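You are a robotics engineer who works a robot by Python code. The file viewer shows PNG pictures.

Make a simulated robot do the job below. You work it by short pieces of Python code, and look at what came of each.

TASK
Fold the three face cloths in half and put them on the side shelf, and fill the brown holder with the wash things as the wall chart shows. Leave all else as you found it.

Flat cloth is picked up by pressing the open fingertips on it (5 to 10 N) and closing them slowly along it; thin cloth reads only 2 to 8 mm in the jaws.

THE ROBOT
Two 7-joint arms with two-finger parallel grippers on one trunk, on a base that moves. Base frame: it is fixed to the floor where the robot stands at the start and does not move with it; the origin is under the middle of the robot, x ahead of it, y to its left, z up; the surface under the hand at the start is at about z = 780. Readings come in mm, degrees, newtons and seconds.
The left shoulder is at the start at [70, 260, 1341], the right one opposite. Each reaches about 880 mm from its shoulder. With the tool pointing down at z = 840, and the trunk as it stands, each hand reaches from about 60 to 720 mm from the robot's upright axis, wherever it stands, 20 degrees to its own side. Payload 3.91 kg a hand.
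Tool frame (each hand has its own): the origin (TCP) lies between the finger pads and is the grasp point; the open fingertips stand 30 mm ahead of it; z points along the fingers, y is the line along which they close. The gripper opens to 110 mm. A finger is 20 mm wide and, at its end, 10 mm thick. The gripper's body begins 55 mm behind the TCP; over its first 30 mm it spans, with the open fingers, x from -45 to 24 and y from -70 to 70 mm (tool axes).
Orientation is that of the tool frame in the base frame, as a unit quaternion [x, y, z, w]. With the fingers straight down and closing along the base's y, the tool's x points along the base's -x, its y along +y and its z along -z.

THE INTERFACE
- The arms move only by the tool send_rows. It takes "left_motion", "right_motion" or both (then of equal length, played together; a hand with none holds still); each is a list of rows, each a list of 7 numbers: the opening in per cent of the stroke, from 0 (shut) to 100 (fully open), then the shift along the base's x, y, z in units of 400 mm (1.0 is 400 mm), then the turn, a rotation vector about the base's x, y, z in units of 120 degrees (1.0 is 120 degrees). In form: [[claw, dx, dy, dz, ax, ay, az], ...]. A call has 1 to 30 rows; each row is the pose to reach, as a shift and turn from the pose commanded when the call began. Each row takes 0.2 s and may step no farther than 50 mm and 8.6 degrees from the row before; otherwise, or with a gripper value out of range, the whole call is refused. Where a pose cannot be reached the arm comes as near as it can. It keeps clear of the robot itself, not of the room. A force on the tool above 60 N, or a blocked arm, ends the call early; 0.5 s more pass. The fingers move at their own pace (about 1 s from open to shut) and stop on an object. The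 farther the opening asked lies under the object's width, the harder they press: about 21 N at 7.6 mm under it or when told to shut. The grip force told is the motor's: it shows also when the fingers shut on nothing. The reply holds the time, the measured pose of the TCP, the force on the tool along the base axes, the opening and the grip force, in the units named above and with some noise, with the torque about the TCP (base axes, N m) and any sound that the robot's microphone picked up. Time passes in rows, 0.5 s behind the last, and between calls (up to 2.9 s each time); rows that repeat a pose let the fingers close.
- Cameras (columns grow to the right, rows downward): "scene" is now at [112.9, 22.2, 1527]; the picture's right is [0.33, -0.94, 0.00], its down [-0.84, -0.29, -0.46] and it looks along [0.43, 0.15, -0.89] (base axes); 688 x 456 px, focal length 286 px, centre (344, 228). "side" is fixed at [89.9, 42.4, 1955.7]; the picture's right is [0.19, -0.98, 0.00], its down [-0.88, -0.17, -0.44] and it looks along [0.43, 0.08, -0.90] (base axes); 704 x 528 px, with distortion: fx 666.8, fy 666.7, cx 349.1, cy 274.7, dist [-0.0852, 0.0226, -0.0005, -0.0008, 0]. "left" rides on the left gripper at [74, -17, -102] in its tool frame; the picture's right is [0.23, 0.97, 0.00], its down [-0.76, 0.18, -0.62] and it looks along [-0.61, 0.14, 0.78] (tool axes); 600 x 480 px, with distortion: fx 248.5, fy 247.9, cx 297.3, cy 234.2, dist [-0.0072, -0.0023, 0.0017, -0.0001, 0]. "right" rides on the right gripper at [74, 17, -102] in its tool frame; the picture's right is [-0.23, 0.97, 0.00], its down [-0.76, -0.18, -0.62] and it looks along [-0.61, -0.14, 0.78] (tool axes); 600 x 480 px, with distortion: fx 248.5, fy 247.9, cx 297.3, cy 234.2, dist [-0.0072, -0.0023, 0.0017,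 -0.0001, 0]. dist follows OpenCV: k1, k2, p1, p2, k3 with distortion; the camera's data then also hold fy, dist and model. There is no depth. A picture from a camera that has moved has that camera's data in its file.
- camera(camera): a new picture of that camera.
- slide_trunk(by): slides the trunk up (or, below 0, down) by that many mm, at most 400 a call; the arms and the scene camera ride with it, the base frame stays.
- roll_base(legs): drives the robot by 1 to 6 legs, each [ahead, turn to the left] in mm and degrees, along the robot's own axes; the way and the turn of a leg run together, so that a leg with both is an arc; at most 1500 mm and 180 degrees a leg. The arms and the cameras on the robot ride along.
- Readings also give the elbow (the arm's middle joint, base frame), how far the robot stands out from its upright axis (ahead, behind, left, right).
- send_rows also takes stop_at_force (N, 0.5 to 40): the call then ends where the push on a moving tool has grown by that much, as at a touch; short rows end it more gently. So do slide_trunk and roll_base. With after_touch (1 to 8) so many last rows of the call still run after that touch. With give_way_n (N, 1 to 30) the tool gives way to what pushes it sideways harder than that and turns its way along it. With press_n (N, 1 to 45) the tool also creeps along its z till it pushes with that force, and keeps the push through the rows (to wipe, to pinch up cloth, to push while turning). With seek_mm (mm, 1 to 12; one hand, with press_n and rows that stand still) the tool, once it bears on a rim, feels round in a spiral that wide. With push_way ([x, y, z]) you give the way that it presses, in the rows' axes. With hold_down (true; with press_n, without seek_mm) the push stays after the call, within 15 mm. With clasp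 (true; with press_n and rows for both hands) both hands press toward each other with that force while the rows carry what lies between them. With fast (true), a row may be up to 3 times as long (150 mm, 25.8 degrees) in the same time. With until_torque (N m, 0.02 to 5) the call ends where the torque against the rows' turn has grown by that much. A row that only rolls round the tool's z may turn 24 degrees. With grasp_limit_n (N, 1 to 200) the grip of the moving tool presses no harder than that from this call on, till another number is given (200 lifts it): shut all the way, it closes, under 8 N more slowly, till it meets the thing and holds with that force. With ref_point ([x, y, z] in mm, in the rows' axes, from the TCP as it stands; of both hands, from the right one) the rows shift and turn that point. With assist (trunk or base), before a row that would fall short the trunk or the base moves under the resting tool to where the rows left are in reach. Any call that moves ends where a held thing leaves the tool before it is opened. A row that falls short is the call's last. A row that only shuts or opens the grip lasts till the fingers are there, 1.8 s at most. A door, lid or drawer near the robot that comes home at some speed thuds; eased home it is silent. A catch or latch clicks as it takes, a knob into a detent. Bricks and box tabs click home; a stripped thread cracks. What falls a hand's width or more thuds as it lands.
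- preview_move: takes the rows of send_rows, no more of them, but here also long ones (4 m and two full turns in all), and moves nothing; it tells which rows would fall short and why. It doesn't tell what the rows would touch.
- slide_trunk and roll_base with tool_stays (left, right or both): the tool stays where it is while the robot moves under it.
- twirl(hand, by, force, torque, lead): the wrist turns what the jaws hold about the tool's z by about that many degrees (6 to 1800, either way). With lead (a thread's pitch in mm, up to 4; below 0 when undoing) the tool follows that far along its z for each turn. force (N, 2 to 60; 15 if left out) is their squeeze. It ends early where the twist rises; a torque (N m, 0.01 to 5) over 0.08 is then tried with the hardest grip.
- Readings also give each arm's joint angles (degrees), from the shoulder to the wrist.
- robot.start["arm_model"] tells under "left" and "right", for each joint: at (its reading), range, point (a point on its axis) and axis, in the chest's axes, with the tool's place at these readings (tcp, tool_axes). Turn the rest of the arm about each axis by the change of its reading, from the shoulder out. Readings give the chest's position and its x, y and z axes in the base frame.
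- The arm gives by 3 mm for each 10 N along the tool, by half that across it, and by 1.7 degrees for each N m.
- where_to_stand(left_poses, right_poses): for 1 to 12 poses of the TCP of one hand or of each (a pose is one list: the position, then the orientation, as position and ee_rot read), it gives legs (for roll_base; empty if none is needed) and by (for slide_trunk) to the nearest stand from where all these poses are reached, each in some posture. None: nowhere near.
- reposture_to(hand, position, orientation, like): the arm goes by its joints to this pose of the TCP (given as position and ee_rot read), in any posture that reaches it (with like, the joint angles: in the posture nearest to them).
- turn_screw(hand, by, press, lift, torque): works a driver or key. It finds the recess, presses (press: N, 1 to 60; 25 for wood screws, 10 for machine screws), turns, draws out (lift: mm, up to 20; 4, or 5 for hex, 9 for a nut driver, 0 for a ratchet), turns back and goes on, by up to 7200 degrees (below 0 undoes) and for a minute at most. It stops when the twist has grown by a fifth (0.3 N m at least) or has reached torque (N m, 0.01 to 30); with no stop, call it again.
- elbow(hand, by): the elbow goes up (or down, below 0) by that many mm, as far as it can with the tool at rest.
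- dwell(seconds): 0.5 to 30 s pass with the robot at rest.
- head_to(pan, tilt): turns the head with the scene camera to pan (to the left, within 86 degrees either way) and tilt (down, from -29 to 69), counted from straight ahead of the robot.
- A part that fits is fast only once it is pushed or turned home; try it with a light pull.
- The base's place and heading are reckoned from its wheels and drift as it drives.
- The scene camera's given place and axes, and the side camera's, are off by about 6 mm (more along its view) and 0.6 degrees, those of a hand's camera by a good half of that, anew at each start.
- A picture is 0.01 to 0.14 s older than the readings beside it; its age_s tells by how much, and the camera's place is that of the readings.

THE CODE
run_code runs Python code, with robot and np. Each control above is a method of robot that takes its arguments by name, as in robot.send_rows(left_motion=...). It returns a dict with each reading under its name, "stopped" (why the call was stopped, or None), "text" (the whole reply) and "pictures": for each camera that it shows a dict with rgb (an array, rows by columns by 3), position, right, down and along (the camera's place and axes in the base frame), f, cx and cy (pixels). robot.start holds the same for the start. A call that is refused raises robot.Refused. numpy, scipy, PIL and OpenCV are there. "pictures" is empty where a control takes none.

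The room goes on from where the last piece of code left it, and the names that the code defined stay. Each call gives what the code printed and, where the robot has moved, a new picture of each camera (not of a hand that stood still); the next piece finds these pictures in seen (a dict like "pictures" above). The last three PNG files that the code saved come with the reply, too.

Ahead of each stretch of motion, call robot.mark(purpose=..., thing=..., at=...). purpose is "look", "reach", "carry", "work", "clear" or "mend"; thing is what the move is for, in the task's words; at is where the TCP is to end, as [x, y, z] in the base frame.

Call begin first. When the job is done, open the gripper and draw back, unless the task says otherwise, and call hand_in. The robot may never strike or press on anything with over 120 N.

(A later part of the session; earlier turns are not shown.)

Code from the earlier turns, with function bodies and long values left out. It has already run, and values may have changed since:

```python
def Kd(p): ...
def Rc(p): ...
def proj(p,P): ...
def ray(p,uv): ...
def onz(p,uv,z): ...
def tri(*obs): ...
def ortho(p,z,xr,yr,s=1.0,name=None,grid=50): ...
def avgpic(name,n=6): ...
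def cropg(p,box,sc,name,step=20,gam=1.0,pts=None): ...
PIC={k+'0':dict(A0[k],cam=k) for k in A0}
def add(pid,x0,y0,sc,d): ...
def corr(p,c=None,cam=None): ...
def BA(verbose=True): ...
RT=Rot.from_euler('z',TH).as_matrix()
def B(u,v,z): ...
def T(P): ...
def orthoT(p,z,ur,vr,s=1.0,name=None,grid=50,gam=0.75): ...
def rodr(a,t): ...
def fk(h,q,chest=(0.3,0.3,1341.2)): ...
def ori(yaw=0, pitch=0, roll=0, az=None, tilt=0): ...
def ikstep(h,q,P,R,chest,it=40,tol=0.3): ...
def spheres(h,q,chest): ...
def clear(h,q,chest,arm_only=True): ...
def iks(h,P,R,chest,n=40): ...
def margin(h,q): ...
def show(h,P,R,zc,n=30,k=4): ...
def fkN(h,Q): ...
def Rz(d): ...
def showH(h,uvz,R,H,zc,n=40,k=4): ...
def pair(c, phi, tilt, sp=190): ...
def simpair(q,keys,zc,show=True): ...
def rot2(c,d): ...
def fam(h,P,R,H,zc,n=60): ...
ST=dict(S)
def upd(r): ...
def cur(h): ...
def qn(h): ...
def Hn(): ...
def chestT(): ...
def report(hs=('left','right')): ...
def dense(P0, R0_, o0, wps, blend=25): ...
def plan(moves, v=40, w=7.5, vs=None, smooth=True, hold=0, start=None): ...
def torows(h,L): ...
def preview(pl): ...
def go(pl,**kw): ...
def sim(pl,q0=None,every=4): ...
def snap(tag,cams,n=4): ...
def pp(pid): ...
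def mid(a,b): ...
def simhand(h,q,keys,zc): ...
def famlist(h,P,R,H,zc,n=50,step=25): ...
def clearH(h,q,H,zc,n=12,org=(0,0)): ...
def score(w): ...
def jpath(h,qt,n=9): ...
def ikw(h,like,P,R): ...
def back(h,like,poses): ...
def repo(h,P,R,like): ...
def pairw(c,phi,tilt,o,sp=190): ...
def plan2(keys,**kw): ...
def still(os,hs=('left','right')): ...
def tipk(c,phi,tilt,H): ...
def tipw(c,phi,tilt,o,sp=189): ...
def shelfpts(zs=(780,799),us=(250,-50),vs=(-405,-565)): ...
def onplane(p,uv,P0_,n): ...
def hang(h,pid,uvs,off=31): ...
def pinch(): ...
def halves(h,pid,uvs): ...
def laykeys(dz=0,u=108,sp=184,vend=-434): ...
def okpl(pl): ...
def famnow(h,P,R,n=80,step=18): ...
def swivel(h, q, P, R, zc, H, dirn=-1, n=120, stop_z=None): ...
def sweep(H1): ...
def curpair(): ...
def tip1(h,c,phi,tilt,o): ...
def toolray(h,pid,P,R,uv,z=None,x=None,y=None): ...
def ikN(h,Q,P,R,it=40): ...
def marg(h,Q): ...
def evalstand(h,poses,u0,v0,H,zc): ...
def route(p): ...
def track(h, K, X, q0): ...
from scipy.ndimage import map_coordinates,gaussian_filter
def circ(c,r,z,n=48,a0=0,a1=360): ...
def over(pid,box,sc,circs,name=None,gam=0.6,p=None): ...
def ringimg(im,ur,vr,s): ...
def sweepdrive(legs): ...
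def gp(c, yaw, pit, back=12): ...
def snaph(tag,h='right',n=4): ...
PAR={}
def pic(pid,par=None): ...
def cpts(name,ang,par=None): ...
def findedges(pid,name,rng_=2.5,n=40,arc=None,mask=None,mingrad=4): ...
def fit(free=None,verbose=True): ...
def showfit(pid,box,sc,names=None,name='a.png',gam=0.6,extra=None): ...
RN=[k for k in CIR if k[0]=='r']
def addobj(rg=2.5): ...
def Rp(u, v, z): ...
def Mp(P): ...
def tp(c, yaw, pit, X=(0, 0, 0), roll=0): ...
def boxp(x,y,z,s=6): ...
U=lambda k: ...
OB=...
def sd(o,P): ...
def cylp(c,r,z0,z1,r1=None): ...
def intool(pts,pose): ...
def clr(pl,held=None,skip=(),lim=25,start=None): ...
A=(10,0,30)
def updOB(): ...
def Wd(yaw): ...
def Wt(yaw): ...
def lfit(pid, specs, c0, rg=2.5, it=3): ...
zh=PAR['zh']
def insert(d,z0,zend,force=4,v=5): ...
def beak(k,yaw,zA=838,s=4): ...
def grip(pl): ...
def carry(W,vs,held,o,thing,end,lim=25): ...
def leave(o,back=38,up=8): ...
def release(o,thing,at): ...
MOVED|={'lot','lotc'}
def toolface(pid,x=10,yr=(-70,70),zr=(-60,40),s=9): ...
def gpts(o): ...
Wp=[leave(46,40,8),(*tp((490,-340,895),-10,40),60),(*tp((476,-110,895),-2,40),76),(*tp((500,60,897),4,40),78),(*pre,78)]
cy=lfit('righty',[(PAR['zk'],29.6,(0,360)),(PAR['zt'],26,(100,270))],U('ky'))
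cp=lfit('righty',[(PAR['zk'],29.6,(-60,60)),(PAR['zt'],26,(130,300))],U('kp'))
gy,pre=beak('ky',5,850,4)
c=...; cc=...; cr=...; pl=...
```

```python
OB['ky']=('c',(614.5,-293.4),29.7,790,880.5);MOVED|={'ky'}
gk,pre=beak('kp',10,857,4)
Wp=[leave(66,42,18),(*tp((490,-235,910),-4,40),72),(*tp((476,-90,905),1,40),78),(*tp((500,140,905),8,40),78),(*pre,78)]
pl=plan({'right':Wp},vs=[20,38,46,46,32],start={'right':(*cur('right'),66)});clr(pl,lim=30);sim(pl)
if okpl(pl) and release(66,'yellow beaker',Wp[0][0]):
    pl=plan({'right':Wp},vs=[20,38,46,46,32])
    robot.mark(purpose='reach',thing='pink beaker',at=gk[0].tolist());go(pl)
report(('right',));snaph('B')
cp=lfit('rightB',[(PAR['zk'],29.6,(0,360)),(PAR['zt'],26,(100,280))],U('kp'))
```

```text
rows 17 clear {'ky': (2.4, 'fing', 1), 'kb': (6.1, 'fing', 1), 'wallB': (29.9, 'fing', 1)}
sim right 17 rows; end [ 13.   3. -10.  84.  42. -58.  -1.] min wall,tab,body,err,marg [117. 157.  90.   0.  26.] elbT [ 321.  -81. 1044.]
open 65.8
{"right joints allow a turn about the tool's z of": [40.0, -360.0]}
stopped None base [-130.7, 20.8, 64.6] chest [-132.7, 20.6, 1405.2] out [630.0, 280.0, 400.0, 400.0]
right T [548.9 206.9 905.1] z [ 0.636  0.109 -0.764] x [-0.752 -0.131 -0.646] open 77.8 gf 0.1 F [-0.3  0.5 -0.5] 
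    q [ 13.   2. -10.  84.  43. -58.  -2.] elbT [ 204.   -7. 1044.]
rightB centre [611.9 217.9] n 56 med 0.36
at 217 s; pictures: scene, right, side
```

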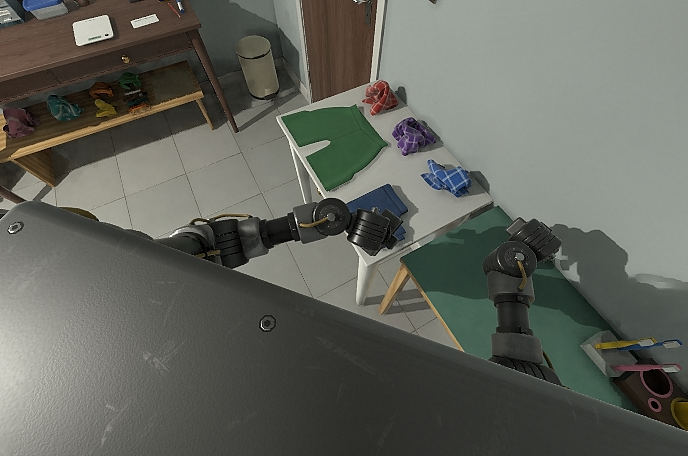

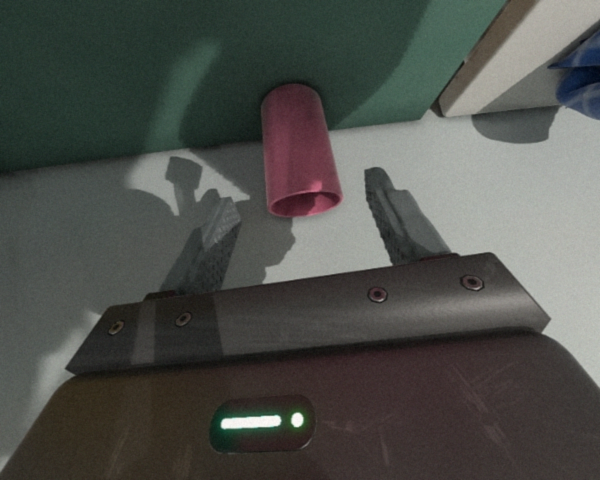

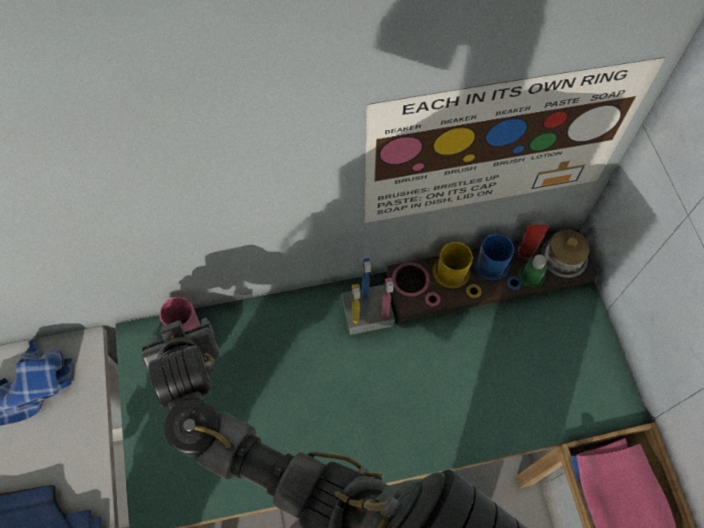

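```python
PAR['kp_u'],PAR['kp_v']=611.7,217.5;updOB();gk,pre=beak('kp',10,857,4)
pl=plan({'right':[(*gk,74)]},v=16);clr(pl)
if grip(pl):
    g0=cur('right');Xb=intool([(*U('kp'),782.5)],g0)[0];print(Xb);Xb[1]=0.3
    held=intool(cylp(U('kp'),26,782.5,872.5,29.7),g0);OB.pop('kp');pu,pv=U('rp')
    W=[tp((603,214,803),10,40,Xb),tp((510,110,828),10,40,Xb),tp((480,-50,845),10,40,Xb),tp((482,-215,848),11,40,Xb),tp((545,-240,846),11,40,Xb),tp((pu-14,pv-7,838),11,40,Xb),tp((pu-0.7,pv,826),11,40,Xb)]
    pl=carry(W,[16,38,44,40,30,24,12],held,59,'pink beaker',None,lim=35);print(okpl(pl))
    w=tp((pu,pv,790),11,40,Xb);clr({'right':[(*w,65)]},start=W[-1])
```

```text
rows 5 clear {'kp': (7.9, 'fing', 5)}
{"right joints allow a turn about the tool's z of": [60.0, -350.0]}
stopped None base [-130.7, 20.8, 64.6] chest [-132.8, 20.9, 1405.2] out [670.0, 280.0, 400.0, 420.0]
right T [599.2 214.6 885.8] z [ 0.628  0.118 -0.769] x [-0.757 -0.136 -0.639] open 58.0 gf 12.7 F [-0.6  0.4 -0.4] 
    q [ 19.   2.  -2.  72.  30. -52.   4.] elbT [ 235.   16. 1058.]
[54.3 -0.5 89.2]
rows 21 clear {'hold': (9.8, 'held', 21), 'wallB': (13.5, 'held', 21), 'pbh': (15.7, 'body', 21), 'ky': (16.2, 'held', 18), 'pb': (17.0, 'body', 21), 'blk': (23.2, 'held', 21), 'ybh': (32.2, 'held', 11)}
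sim right 21 rows; end [-20.  31.  44.  91. -43. -39.  50.] min wall,tab,body,err,marg [107. 158.  92.   0.  22.] elbT [ 303. -365. 1104.]
True
rows 1 clear {'ky': (6.1, 'fing', 1), 'pbh': (12.7, 'body', 1), 'pb': (13.7, 'body', 1), 'wallB': (23.0, 'fing', 1)}
at 220 s; pictures: scene, right, side
```

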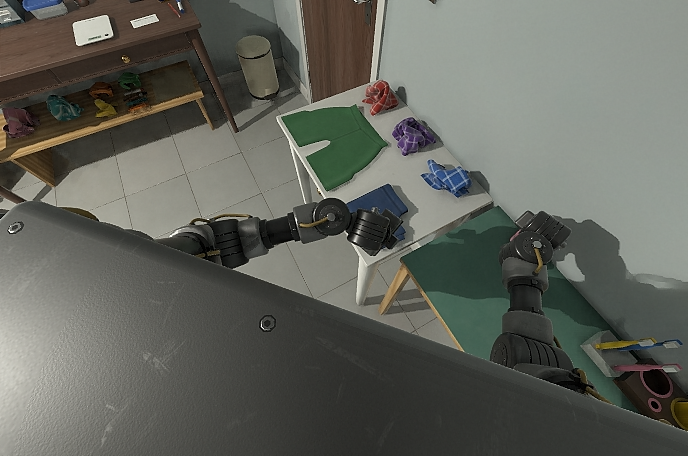

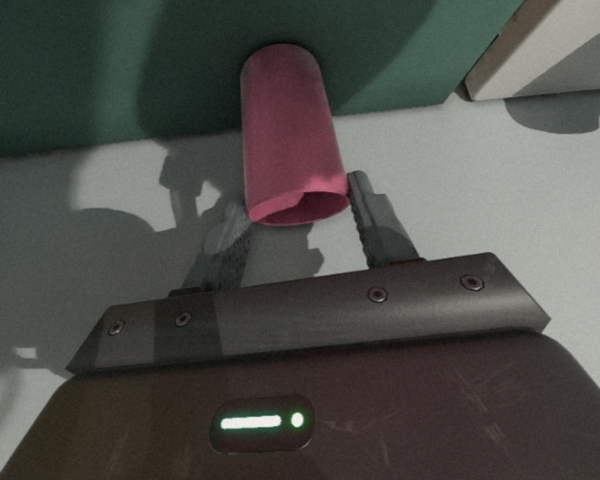

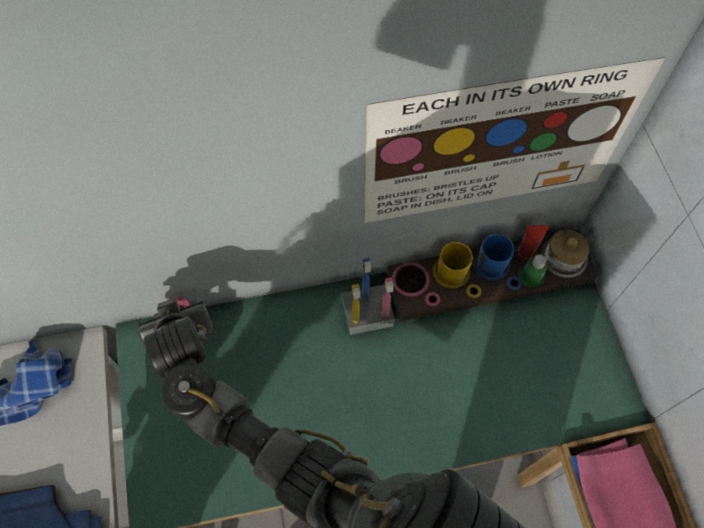

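```python
robot.mark(purpose='carry',thing='pink beaker',at=tp((pu,pv,790),11,40,Xb)[0].tolist());go(pl)
report(('right',));snaph('C')
P,R=cur('right');c=Mp(P+R@Xb);print(c,pu,pv)
cr=lfit('rightC',[(zh,PAR['r_k'],(98,283)),(zh,PAR['R_k'],(88,293))],(pu,pv))
cc=lfit('rightC',[(c[2],26,(108,273))],c);ct=lfit('rightC',[(c[2]+90,29.6,(0,360))],c)
showfit('rightC',(130,0,420,260),4,RN,'a.png',extra=np.vstack([circ(cc,26,c[2]),circ(ct,29.6,c[2]+90)]));
```

```text
{"right joints allow a turn about the tool's z of": [360.0, -280.0]}
stopped None base [-130.7, 20.8, 64.6] chest [-132.4, 20.8, 1405.5] out [510.0, 280.0, 400.0, 740.0]
right T [ 599.4 -217.   929.1] z [ 0.634  0.123 -0.764] x [-0.75  -0.144 -0.646] open 58.0 gf 12.3 F [-0.2  0.4 -0.9] 
    q [-23.  34.  40.  91. -41. -37.  53.] elbT [ 193. -308. 1116.]
[ 615.5 -213.4  825.9] 614.8847600710059 -213.14188332804292
rightC centre [ 613.8 -213.1] n 60 med 0.35
rightC centre [ 615.5 -213. ] n 30 med 0.18
rightC centre [ 618.2 -212.8] n 30 med 0.25
at 225 s; pictures: scene, right, side, a.png
```

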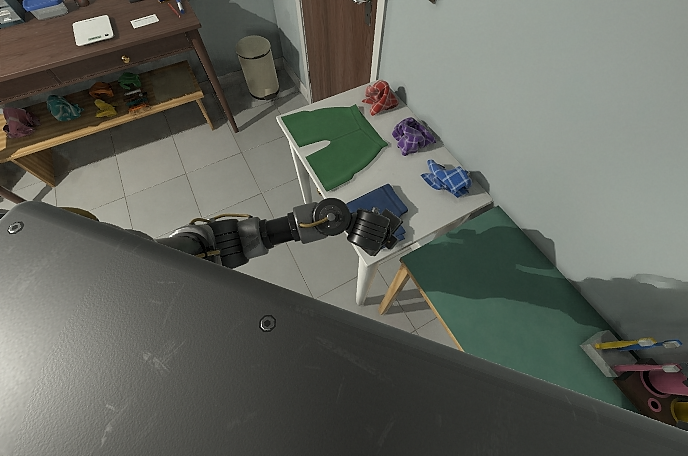

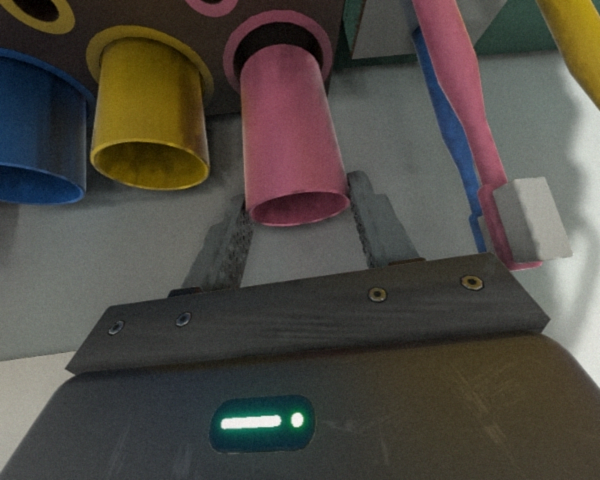

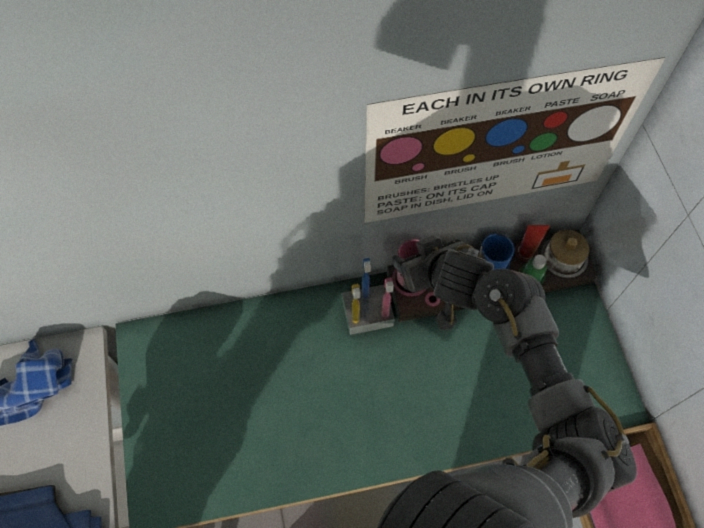

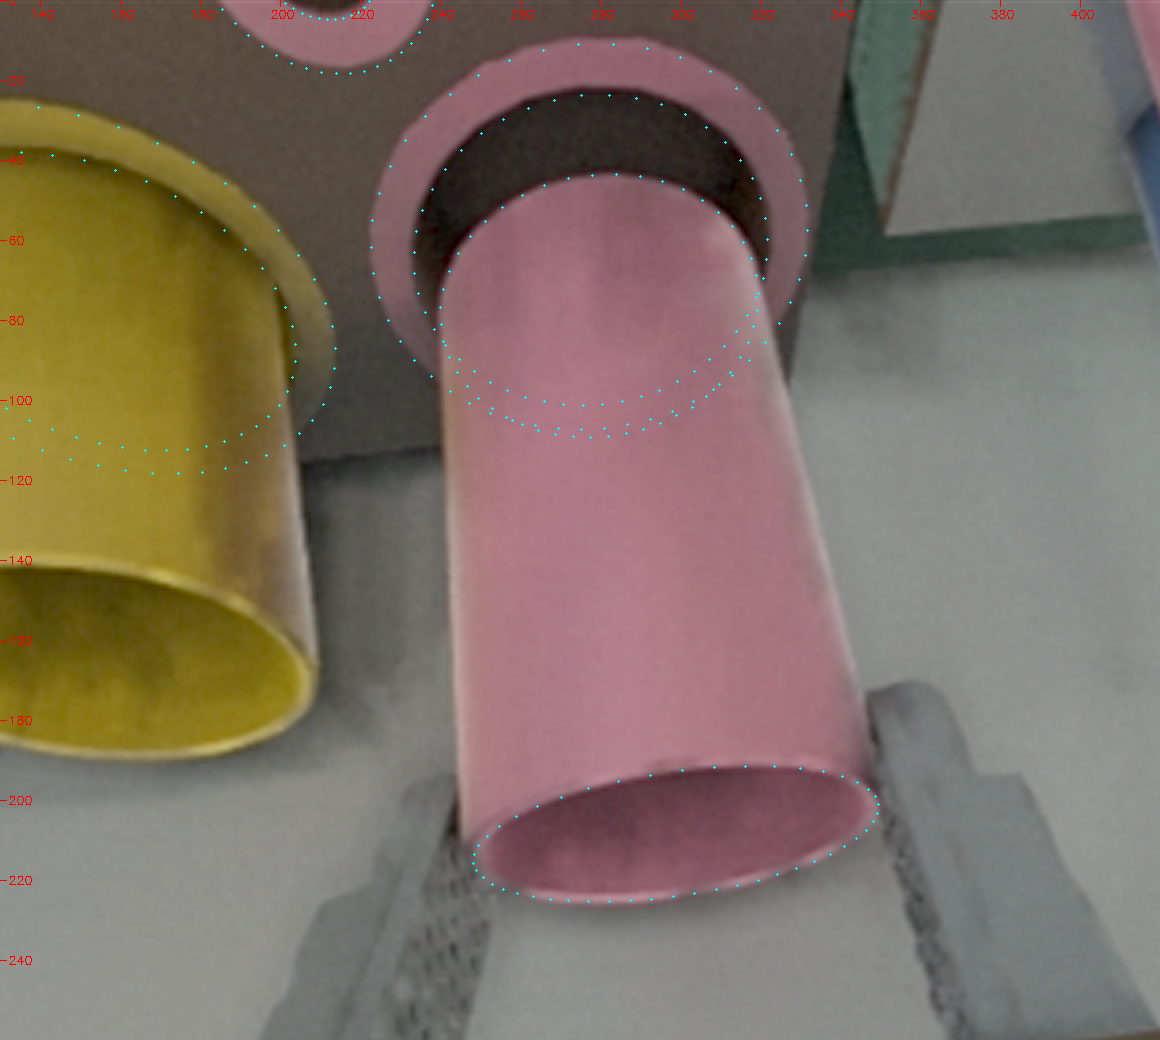

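```python
def boxe(o): 
    (a,b),(c_,d),(e,f)=o[1:];C=np.array([[x,y,z] for x in(a,b) for y in(c_,d) for z in(e,f)]);E=[]
    for i in range(8):
        for j in range(i):
            if (C[i]!=C[j]).sum()==1: E+=list(np.linspace(C[i],C[j],12))
    return np.array([B(*p) for p in E])
ex=np.vstack([boxe(OB['pbh']),boxe(OB['bbh'])]+[circ(U(k),6,z) for k in('pb0','yb0') for z in(860,880,900)])
showfit('rightC',(390,0,600,330),3.3,['rpo'],'a.png',extra=ex)
P,R=cur('right');print(intool([(556-14,-157,945),(559,-157,945)],(P,R)))
```

```text
[[ 24.1  70.1 -41.1]
 [ 11.4  66.8 -30.4]]
at 225 s; pictures: a.png
```

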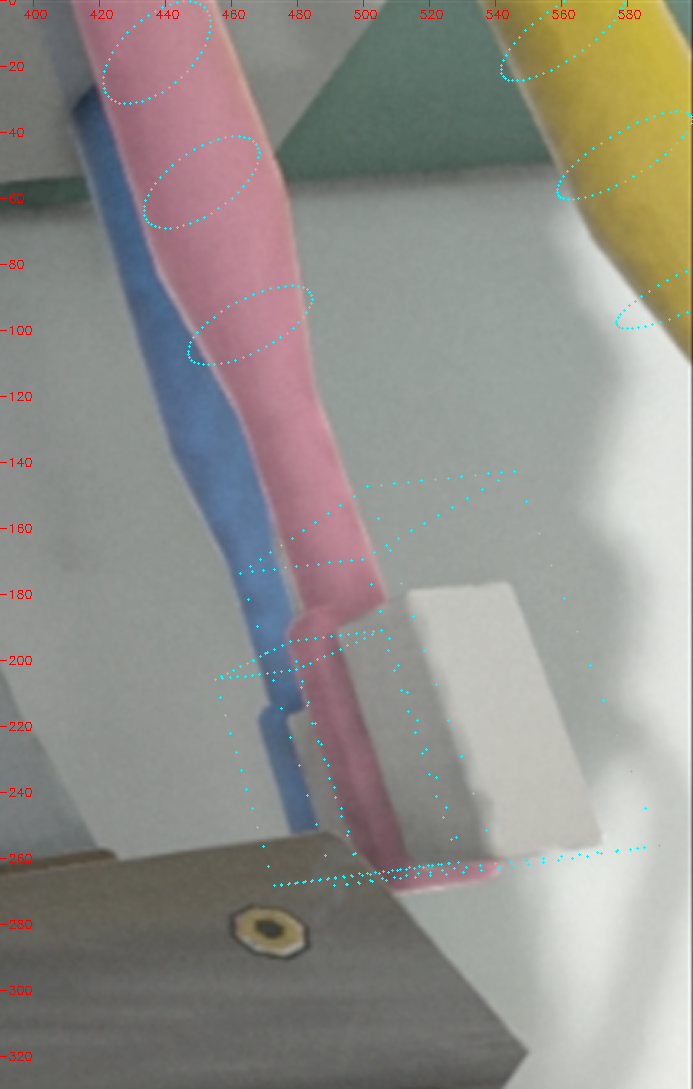

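```python
insert(np.array([-1.9,0.]),c[2],782)
snaph('D')
```

```text
{"right joints allow a turn about the tool's z of": [350.0, -280.0], 'stopped in row 10 (right hand)': "the force on the tool changed by as much as was asked; the commanded pose now lies on the row's line, as far along as the tool got"}
STOPPED stopped in row 10 (right hand): the force on the tool changed by as much as was asked; the commanded pose now lies on the row's line, as far along as the tool got
stopped stopped in row 10 (right hand): the force on the tool changed by as much as was asked; the commanded pose now lies on the row's line, as far along as the tool got base [-130.7, 20.8, 64.6] chest [-132.1, 20.7, 1405.4] out [510.0, 280.0, 400.0, 740.0]
right T [ 597.5 -216.9  893.1] z [ 0.634  0.124 -0.763] x [-0.75  -0.141 -0.646] open 58.0 gf 12.3 F [0.1 0.4 0.4] 
    q [-21.  32.  37.  85. -34. -34.  47.] elbT [ 189. -296. 1106.]
bottom z 789.9
at 228 s; pictures: scene, right, side
```

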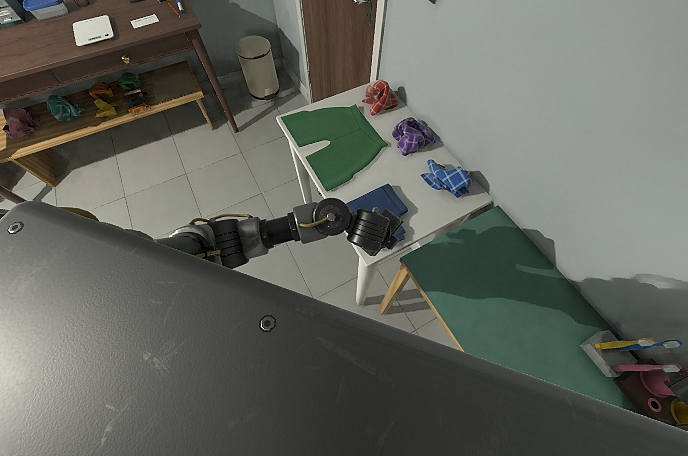

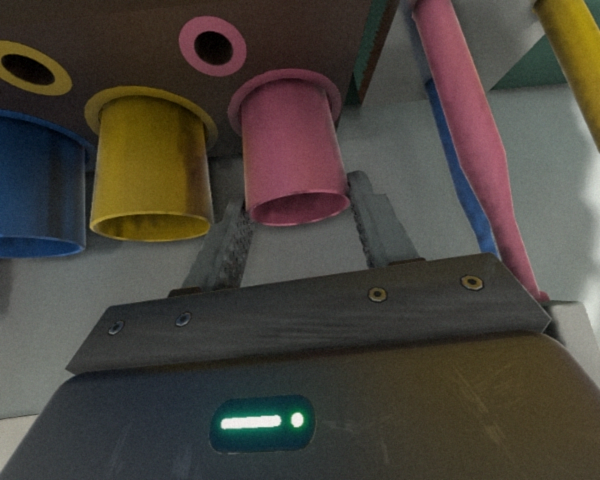

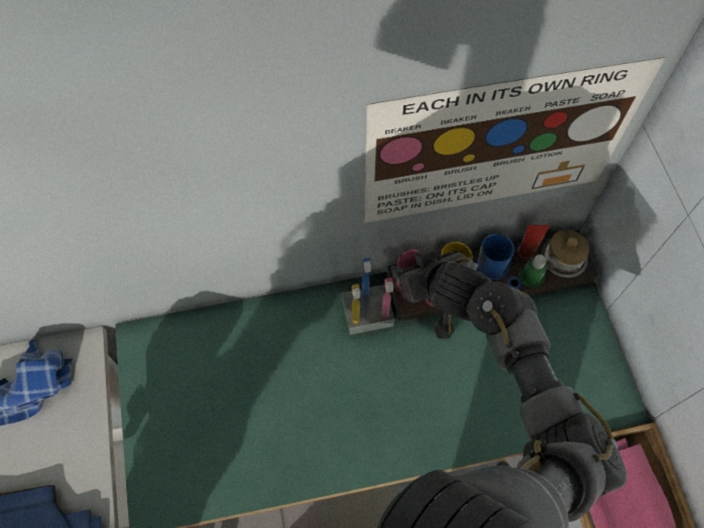

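```python
OB['kp']=('c',(614,-213.1),29.7,790,880.5);MOVED|={'kp'}
for k in('yb','pb','bb'):
    u,v=U(k+'0');OB[k+'h']=('b',(u-13,u+3),(v-7,v+7),(933,963))
def brush(k,yaw,zA=864,s=5.5):
    fw=np.array([np.cos(np.radians(yaw)),np.sin(np.radians(yaw))]);g=tp((*(np.array(U(k))-s*fw),zA),yaw,40,A)
    return g,(g[0]+B(*(-36*fw),6),g[1])
gpb,pre=brush('pb0',7)
Wp=[leave(65,34,12),(*tp((505,-228,880),10,40,A),45),(*tp((497,-175,872),8,40,A),32),(*pre,32)]
pl=plan({'right':Wp},vs=[18,28,26,20],start={'right':(*cur('right'),65)});clr(pl,lim=30);q=sim(pl);print(okpl(pl))
clr(plan({'right':[(*gpb,30)]},v=12,start={'right':(*pre,32)}),start=pre)
X=intool([(*U('pb0'),786)],gpb)[0];print(X)
for k,yaws in(('rps',(0,7)),('rys',(-5,0,7)),('rbs',(-15,-8,0,7))):
    for yaw in yaws:
        w=tp((*U(k),790),yaw,40,X);print(k,yaw,end=' ');clr({'right':[(*w,22)]},start=w,lim=22)
```

```text
rows 9 clear {'kp': (2.3, 'fing', 1), 'ky': (6.1, 'fing', 2), 'pbh': (12.9, 'body', 1), 'pb': (13.8, 'body', 1), 'wallB': (27.5, 'fing', 1)}
sim right 9 rows; end [-28.  18.  35. 107. -26. -48.  45.] min wall,tab,body,err,marg [116. 162. 156.   0.  32.] elbT [ 207. -340. 1079.]
True
rows 5 clear {'pbh': (4.5, 'body', 5), 'pb': (8.5, 'fing', 5), 'ybh': (12.2, 'body', 5), 'yb': (19.6, 'body', 5)}
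[55.9 -0.  93.3]
rps 0 rows 1 clear {'kp': (10.0, 'fing', 1), 'ky': (19.0, 'fing', 1)}
rps 7 rows 1 clear {'kp': (12.4, 'fing', 1), 'ky': (17.8, 'fing', 1)}
rys -5 rows 1 clear {'ky': (9.0, 'fing', 1), 'kb': (20.5, 'fing', 1)}
rys 0 rows 1 clear {'ky': (10.5, 'fing', 1), 'kb': (19.4, 'fing', 1)}
rys 7 rows 1 clear {'ky': (12.9, 'fing', 1), 'kb': (18.3, 'fing', 1)}
rbs -15 rows 1 clear {'lotc': (4.8, 'fing', 1), 'kb': (6.9, 'fing', 1), 'lot': (10.9, 'fing', 1)}
rbs -8 rows 1 clear {'lotc': (4.9, 'fing', 1), 'kb': (8.6, 'fing', 1), 'lot': (9.0, 'fing', 1)}
rbs 0 rows 1 clear {'lotc': (5.9, 'fing', 1), 'lot': (7.4, 'fing', 1), 'kb': (10.9, 'fing', 1)}
rbs 7 rows 1 clear {'lot': (6.6, 'fing', 1), 'lotc': (6.6, 'fing', 1), 'kb': (13.3, 'fing', 1)}
at 228 s; pictures: scene, side
```

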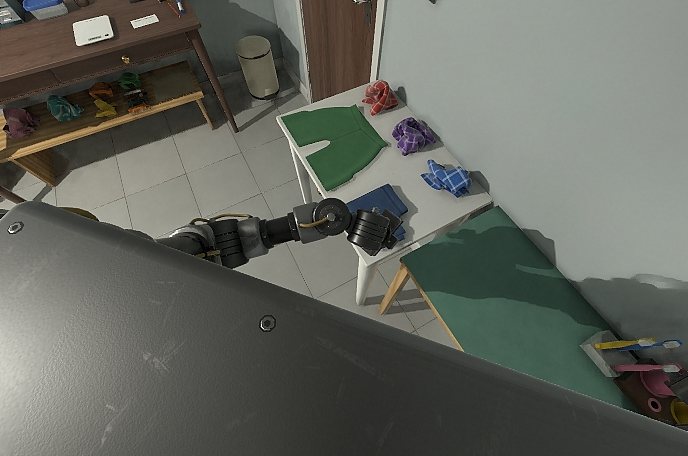

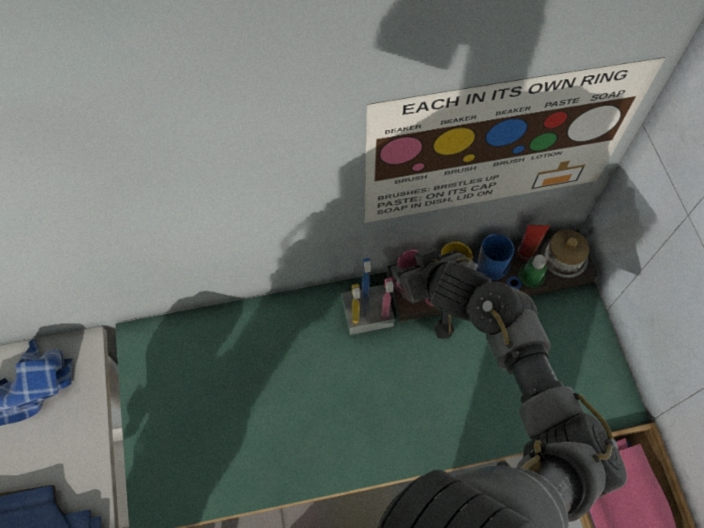

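```python
PB=46
def brush(k,yaw,zA=865,s=4.5):
    fw=np.array([np.cos(np.radians(yaw)),np.sin(np.radians(yaw))]);g=tp((*(np.array(U(k))-s*fw),zA),yaw,PB,A)
    return g,(g[0]+B(*(-36*fw),6),g[1])
gpb,pre=brush('pb0',7)
Wp=[leave(65,34,12),(*tp((508,-228,880),10,43,A),45),(*tp((500,-178,873),8,45,A),32),(*pre,32)]
pl=plan({'right':Wp},vs=[18,28,26,20],start={'right':(*cur('right'),65)});clr(pl,lim=30);q=sim(pl)
clr(plan({'right':[(*gpb,30)]},v=12,start={'right':(*pre,32)}),start=pre)
if okpl(pl) and release(65,'pink beaker',Wp[0][0]):
    pl=plan({'right':Wp},vs=[18,28,26,20])
    robot.mark(purpose='reach',thing='pink brush',at=gpb[0].tolist());go(pl)
report(('right',));snaph('E')
ex=np.vstack([circ(U(k),6.5,z) for k in('pb0','yb0','bb0') for z in(814,850,886)]+[boxe(OB['pbh'])])
showfit('rightE',(200,40,460,290),4,['rpo'],'a.png',extra=ex);
```

```text
rows 9 clear {'kp': (2.3, 'fing', 1), 'ky': (6.2, 'fing', 2), 'pbh': (12.9, 'body', 1), 'pb': (13.8, 'body', 1), 'wallB': (27.5, 'fing', 1)}
sim right 9 rows; end [-28.  13.  35. 107. -17. -41.  35.] min wall,tab,body,err,marg [116. 155. 138.   0.  31.] elbT [ 183. -325. 1072.]
rows 5 clear {'pb': (8.5, 'fing', 5), 'pbh': (13.7, 'body', 5), 'ybh': (21.5, 'body', 5), 'yb': (23.6, 'fing', 5)}
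open 65.0
{"right joints allow a turn about the tool's z of": [230.0, -250.0]}
stopped None base [-130.7, 20.8, 64.6] chest [-132.5, 21.0, 1405.5] out [510.0, 280.0, 400.0, 620.0]
right T [ 500.7 -156.1  898.9] z [ 0.713  0.085 -0.696] x [-0.691 -0.086 -0.718] open 31.8 gf 0.2 F [-0.3  0.7 -0.8] 
    q [-28.  13.  35. 107. -17. -41.  35.] elbT [  70. -253. 1072.]
at 231 s; pictures: scene, right, side, a.png
```

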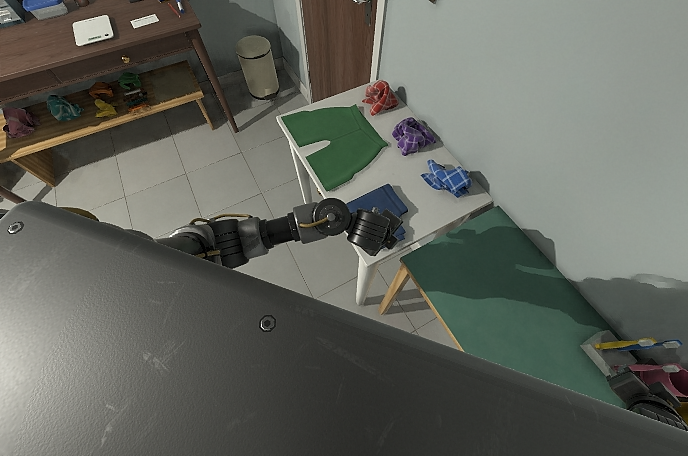

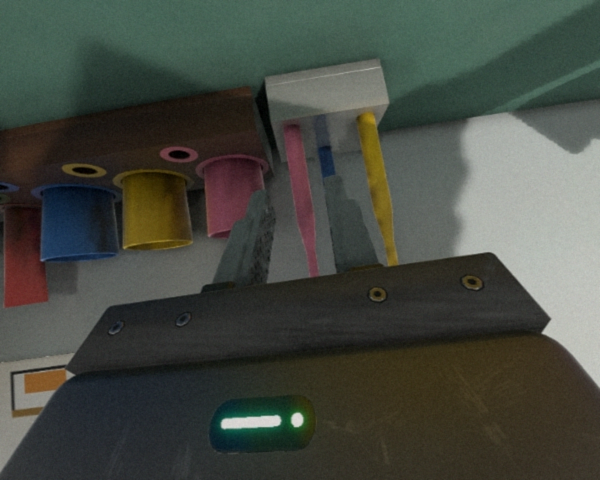

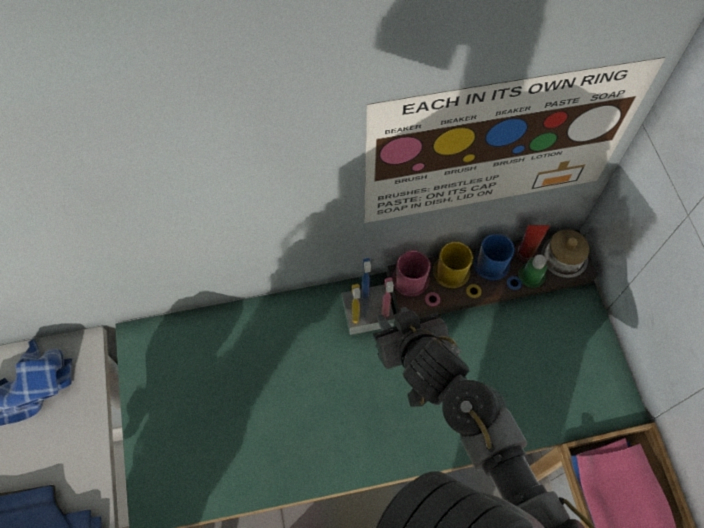

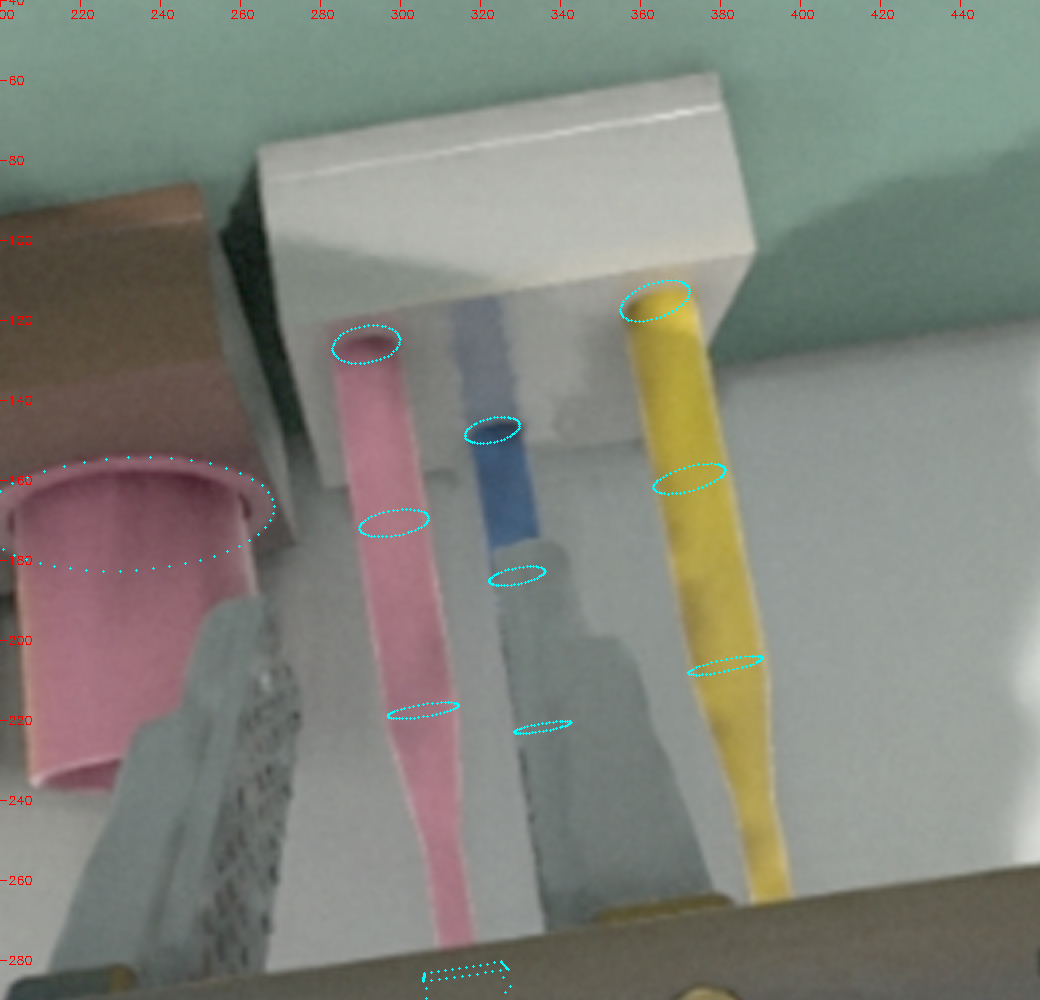

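```python
def sil(pid,c0,r,zs,rg=3):
    # lateral offset of an upright handle from its two outlines; returns per height: offset (mm, to the left), radius
    q=pic(pid);o=T(np.array(q['position']));c0=np.array(c0[:2],float);d=c0-o[:2];d/=np.linalg.norm(d);n=np.array([-d[1],d[0]]);out=[]
    im=gaussian_filter(PIC[pid]['rgb'].astype(float),(0.5,0.5,0))
    for z in zs:
        e=[]
        for sg in(-1,1):
            s=sg*r+np.arange(-rg,rg+.01,0.1);pr=0
            for dz in(-2,-1,0,1,2):
                uv=proj(q,np.c_[c0[0]+s*n[0],c0[1]+s*n[1],np.full(len(s),z+dz)]@RT.T)
                pr=pr+np.stack([map_coordinates(im[...,k],[uv[:,1],uv[:,0]],order=1) for k in range(3)],-1)
            g=np.linalg.norm(pr[6:]-pr[:-6],axis=1);w=np.clip(g-.75*g.max(),0,None)*(np.abs(np.arange(len(g))-g.argmax())<8);e.append((w*s[3:-3]).sum()/w.sum())
        out.append((z,round((e[0]+e[1])/2,2),round((e[1]-e[0])/2,2)))
    print(pid,'n',n.round(2),[tuple(map(float,x)) for x in out]);return out
for pid in('rightE','rightD','rightC'): sil(pid,U('pb0'),6.4,(830,845,860,875,885) if pid!='rightC' else(868,875,885),2)
sil('rightE',U('yb0'),6.4,(830,845,860,875,885),2);sil('rightd',U('yb0'),6.4,(830,845,860,875,885),2);sil('rightd',U('bb0'),6.4,(830,845,860,875,885),2);sil('rightE',U('bb0'),6.4,(822,830,838),2);
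```

```text
rightE n [-0.  1.] [(830.0, -0.37, 6.89), (845.0, -0.35, 6.89), (860.0, -0.47, 6.99), (875.0, -0.91, 6.48), (885.0, -0.44, 5.92)]
rightD n [-0.7  0.7] [(830.0, 0.35, 6.83), (845.0, 0.35, 6.82), (860.0, 0.37, 6.87), (875.0, 0.4, 6.85), (885.0, 0.41, 6.86)]
rightC n [-0.7  0.7] [(868.0, 0.23, 6.83), (875.0, 0.22, 6.84), (885.0, 0.22, 6.84)]
rightE n [-0.3  0.9] [(830.0, 0.9, 6.46), (845.0, 0.55, 6.51), (860.0, 0.78, 6.44), (875.0, 0.72, 6.5), (885.0, 0.48, 5.95)]
rightd n [0.8 0.6] [(830.0, -1.24, 6.4), (845.0, -0.96, 6.71), (860.0, -1.17, 6.29), (875.0, -1.23, 6.38), (885.0, -1.47, 6.61)]
rightd n [0.7 0.7] [(830.0, -1.59, 6.46), (845.0, -1.24, 6.24), (860.0, -1.17, 6.17), (875.0, -1.19, 6.19), (885.0, -1.15, 6.18)]
rightE n [-0.1  1. ] [(822.0, 0.61, 5.98), (830.0, 0.71, 6.21), (838.0, 0.73, 6.08)]
at 231 s; pictures: none, as the robot has not moved
```

```python
print(U('pb0'),U('yb0'),U('bb0'))
PAR['pb0_u']-=0.9;PAR['pb0_v']-=0.4;PAR['yb0_u']-=1.7;PAR['yb0_v']+=0.2;PAR['bb0_u']-=2;PAR['bb0_v']+=0.5
def brushOB():
    for k in('yb','pb','bb'):
        if k in OB and k not in MOVED:
            u,v=U(k+'0');OB[k]=('c',(u,v),6.7,813,962);OB[k+'h']=('b',(u-13,u+3),(v-7,v+7),(933,963))
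brushOB()
gpb,_=brush('pb0',7);gpb=(gpb[0]-0.6*gpb[1][:,1],gpb[1])
pl=plan({'right':[(*gpb,28)]},v=12);clr(pl)
grip(pl);snaph('F');print(T(cur('right')[0]-gpb[0]))
ex=np.vstack([circ(U(k),6.5,z) for k in('pb0',) for z in(814,850,886)])
showfit('rightF',(220,40,400,290),4,['rpo'],'a.png',extra=ex);
```

```text
(np.float64(555.4383527303048), np.float64(-149.66888207338903)) (np.float64(556.1771445861947), np.float64(-93.99623685130759)) (np.float64(601.0846953328638), np.float64(-122.36575353189978))
rows 4 clear {'pb': (6.7, 'fing', 4), 'pbh': (13.7, 'body', 4), 'ybh': (20.8, 'body', 4)}
{"right joints allow a turn about the tool's z of": [330.0, -260.0]}
stopped None base [-130.7, 20.8, 64.6] chest [-132.5, 20.8, 1405.5] out [510.0, 280.0, 400.0, 630.0]
right T [ 535.7 -153.4  893.8] z [ 0.718  0.091 -0.69 ] x [-0.685 -0.082 -0.724] open 12.0 gf 11.6 F [-0.3  0.7  0. ] 
    q [-24.  16.  35. 101. -18. -40.  35.] elbT [ 103. -247. 1067.]
[ 0.  -0.6  0.8]
at 233 s; pictures: scene, right, side, a.png
```

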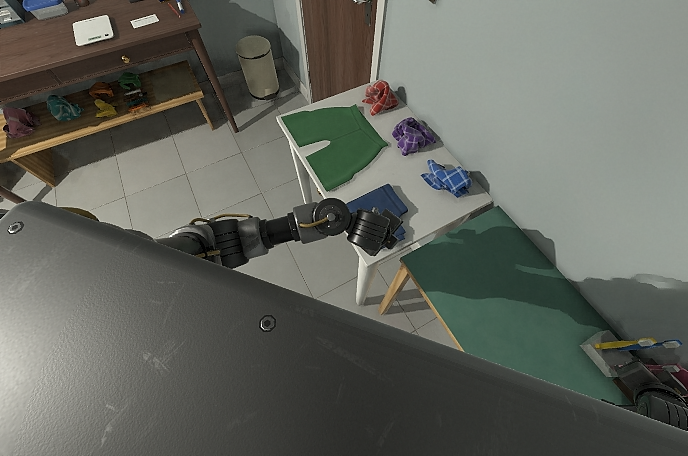

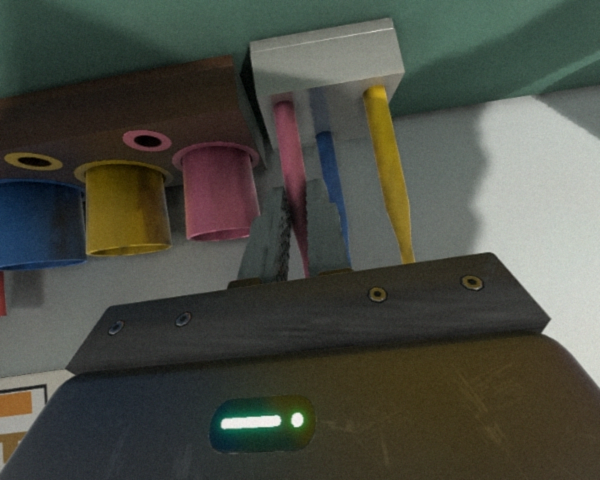

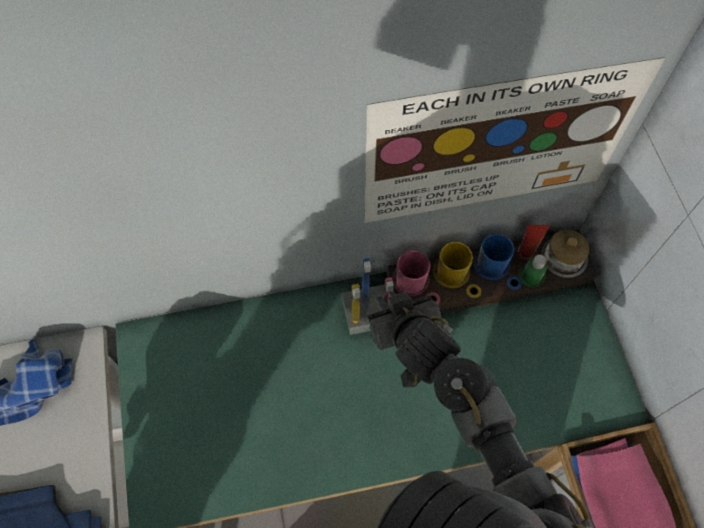

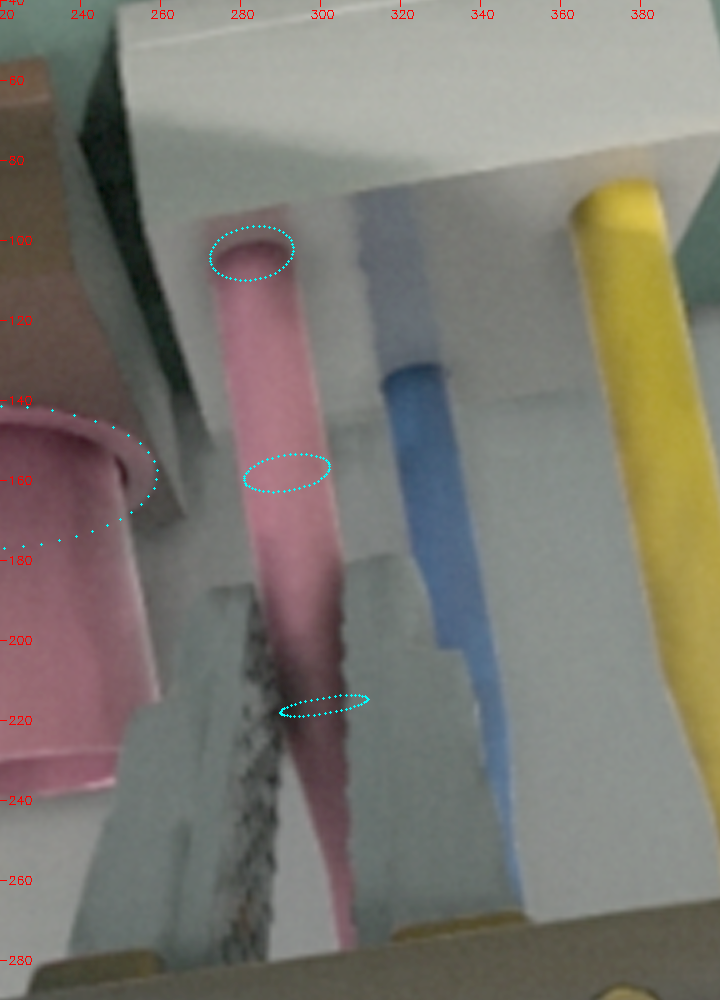

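```python
g0=cur('right');pu,pv=U('rps');X0=intool([(*U('pb0'),790)],g0)[0];print(X0)
robot.mark(purpose='carry',thing='pink brush',at=tp((pu,pv,790),7,PB,X0)[0].tolist())
pl=plan({'right':[(g0[0]+[0,0,42],g0[1],0)]},v=6,smooth=False)
if okpl(pl): go(pl,stop_at_force=5)
report(('right',));snaph('G')
P,R=cur('right');c=Mp(P+R@X0);print(c)
showfit('rightG',(220,0,400,200),5,['rpo'],'a.png',extra=np.vstack([circ(c[:2],6.5,c[2]),circ(c[:2],6.5,c[2]+50),circ(U('pb0'),7.5,816)]));
```

```text
[61.9  0.8 85.5]
{"right joints allow a turn about the tool's z of": [360.0, -260.0]}
stopped None base [-130.7, 20.8, 64.6] chest [-132.6, 20.8, 1405.5] out [510.0, 280.0, 400.0, 640.0]
right T [ 536.1 -153.8  935. ] z [ 0.718  0.089 -0.691] x [-0.686 -0.081 -0.723] open 12.0 gf 11.8 F [-0.1  0.6 -0.8] 
    q [-25.  18.  38. 108. -24. -46.  42.] elbT [ 107. -261. 1074.]
[ 554.9 -150.6  831.2]
at 235 s; pictures: scene, right, side, a.png
```

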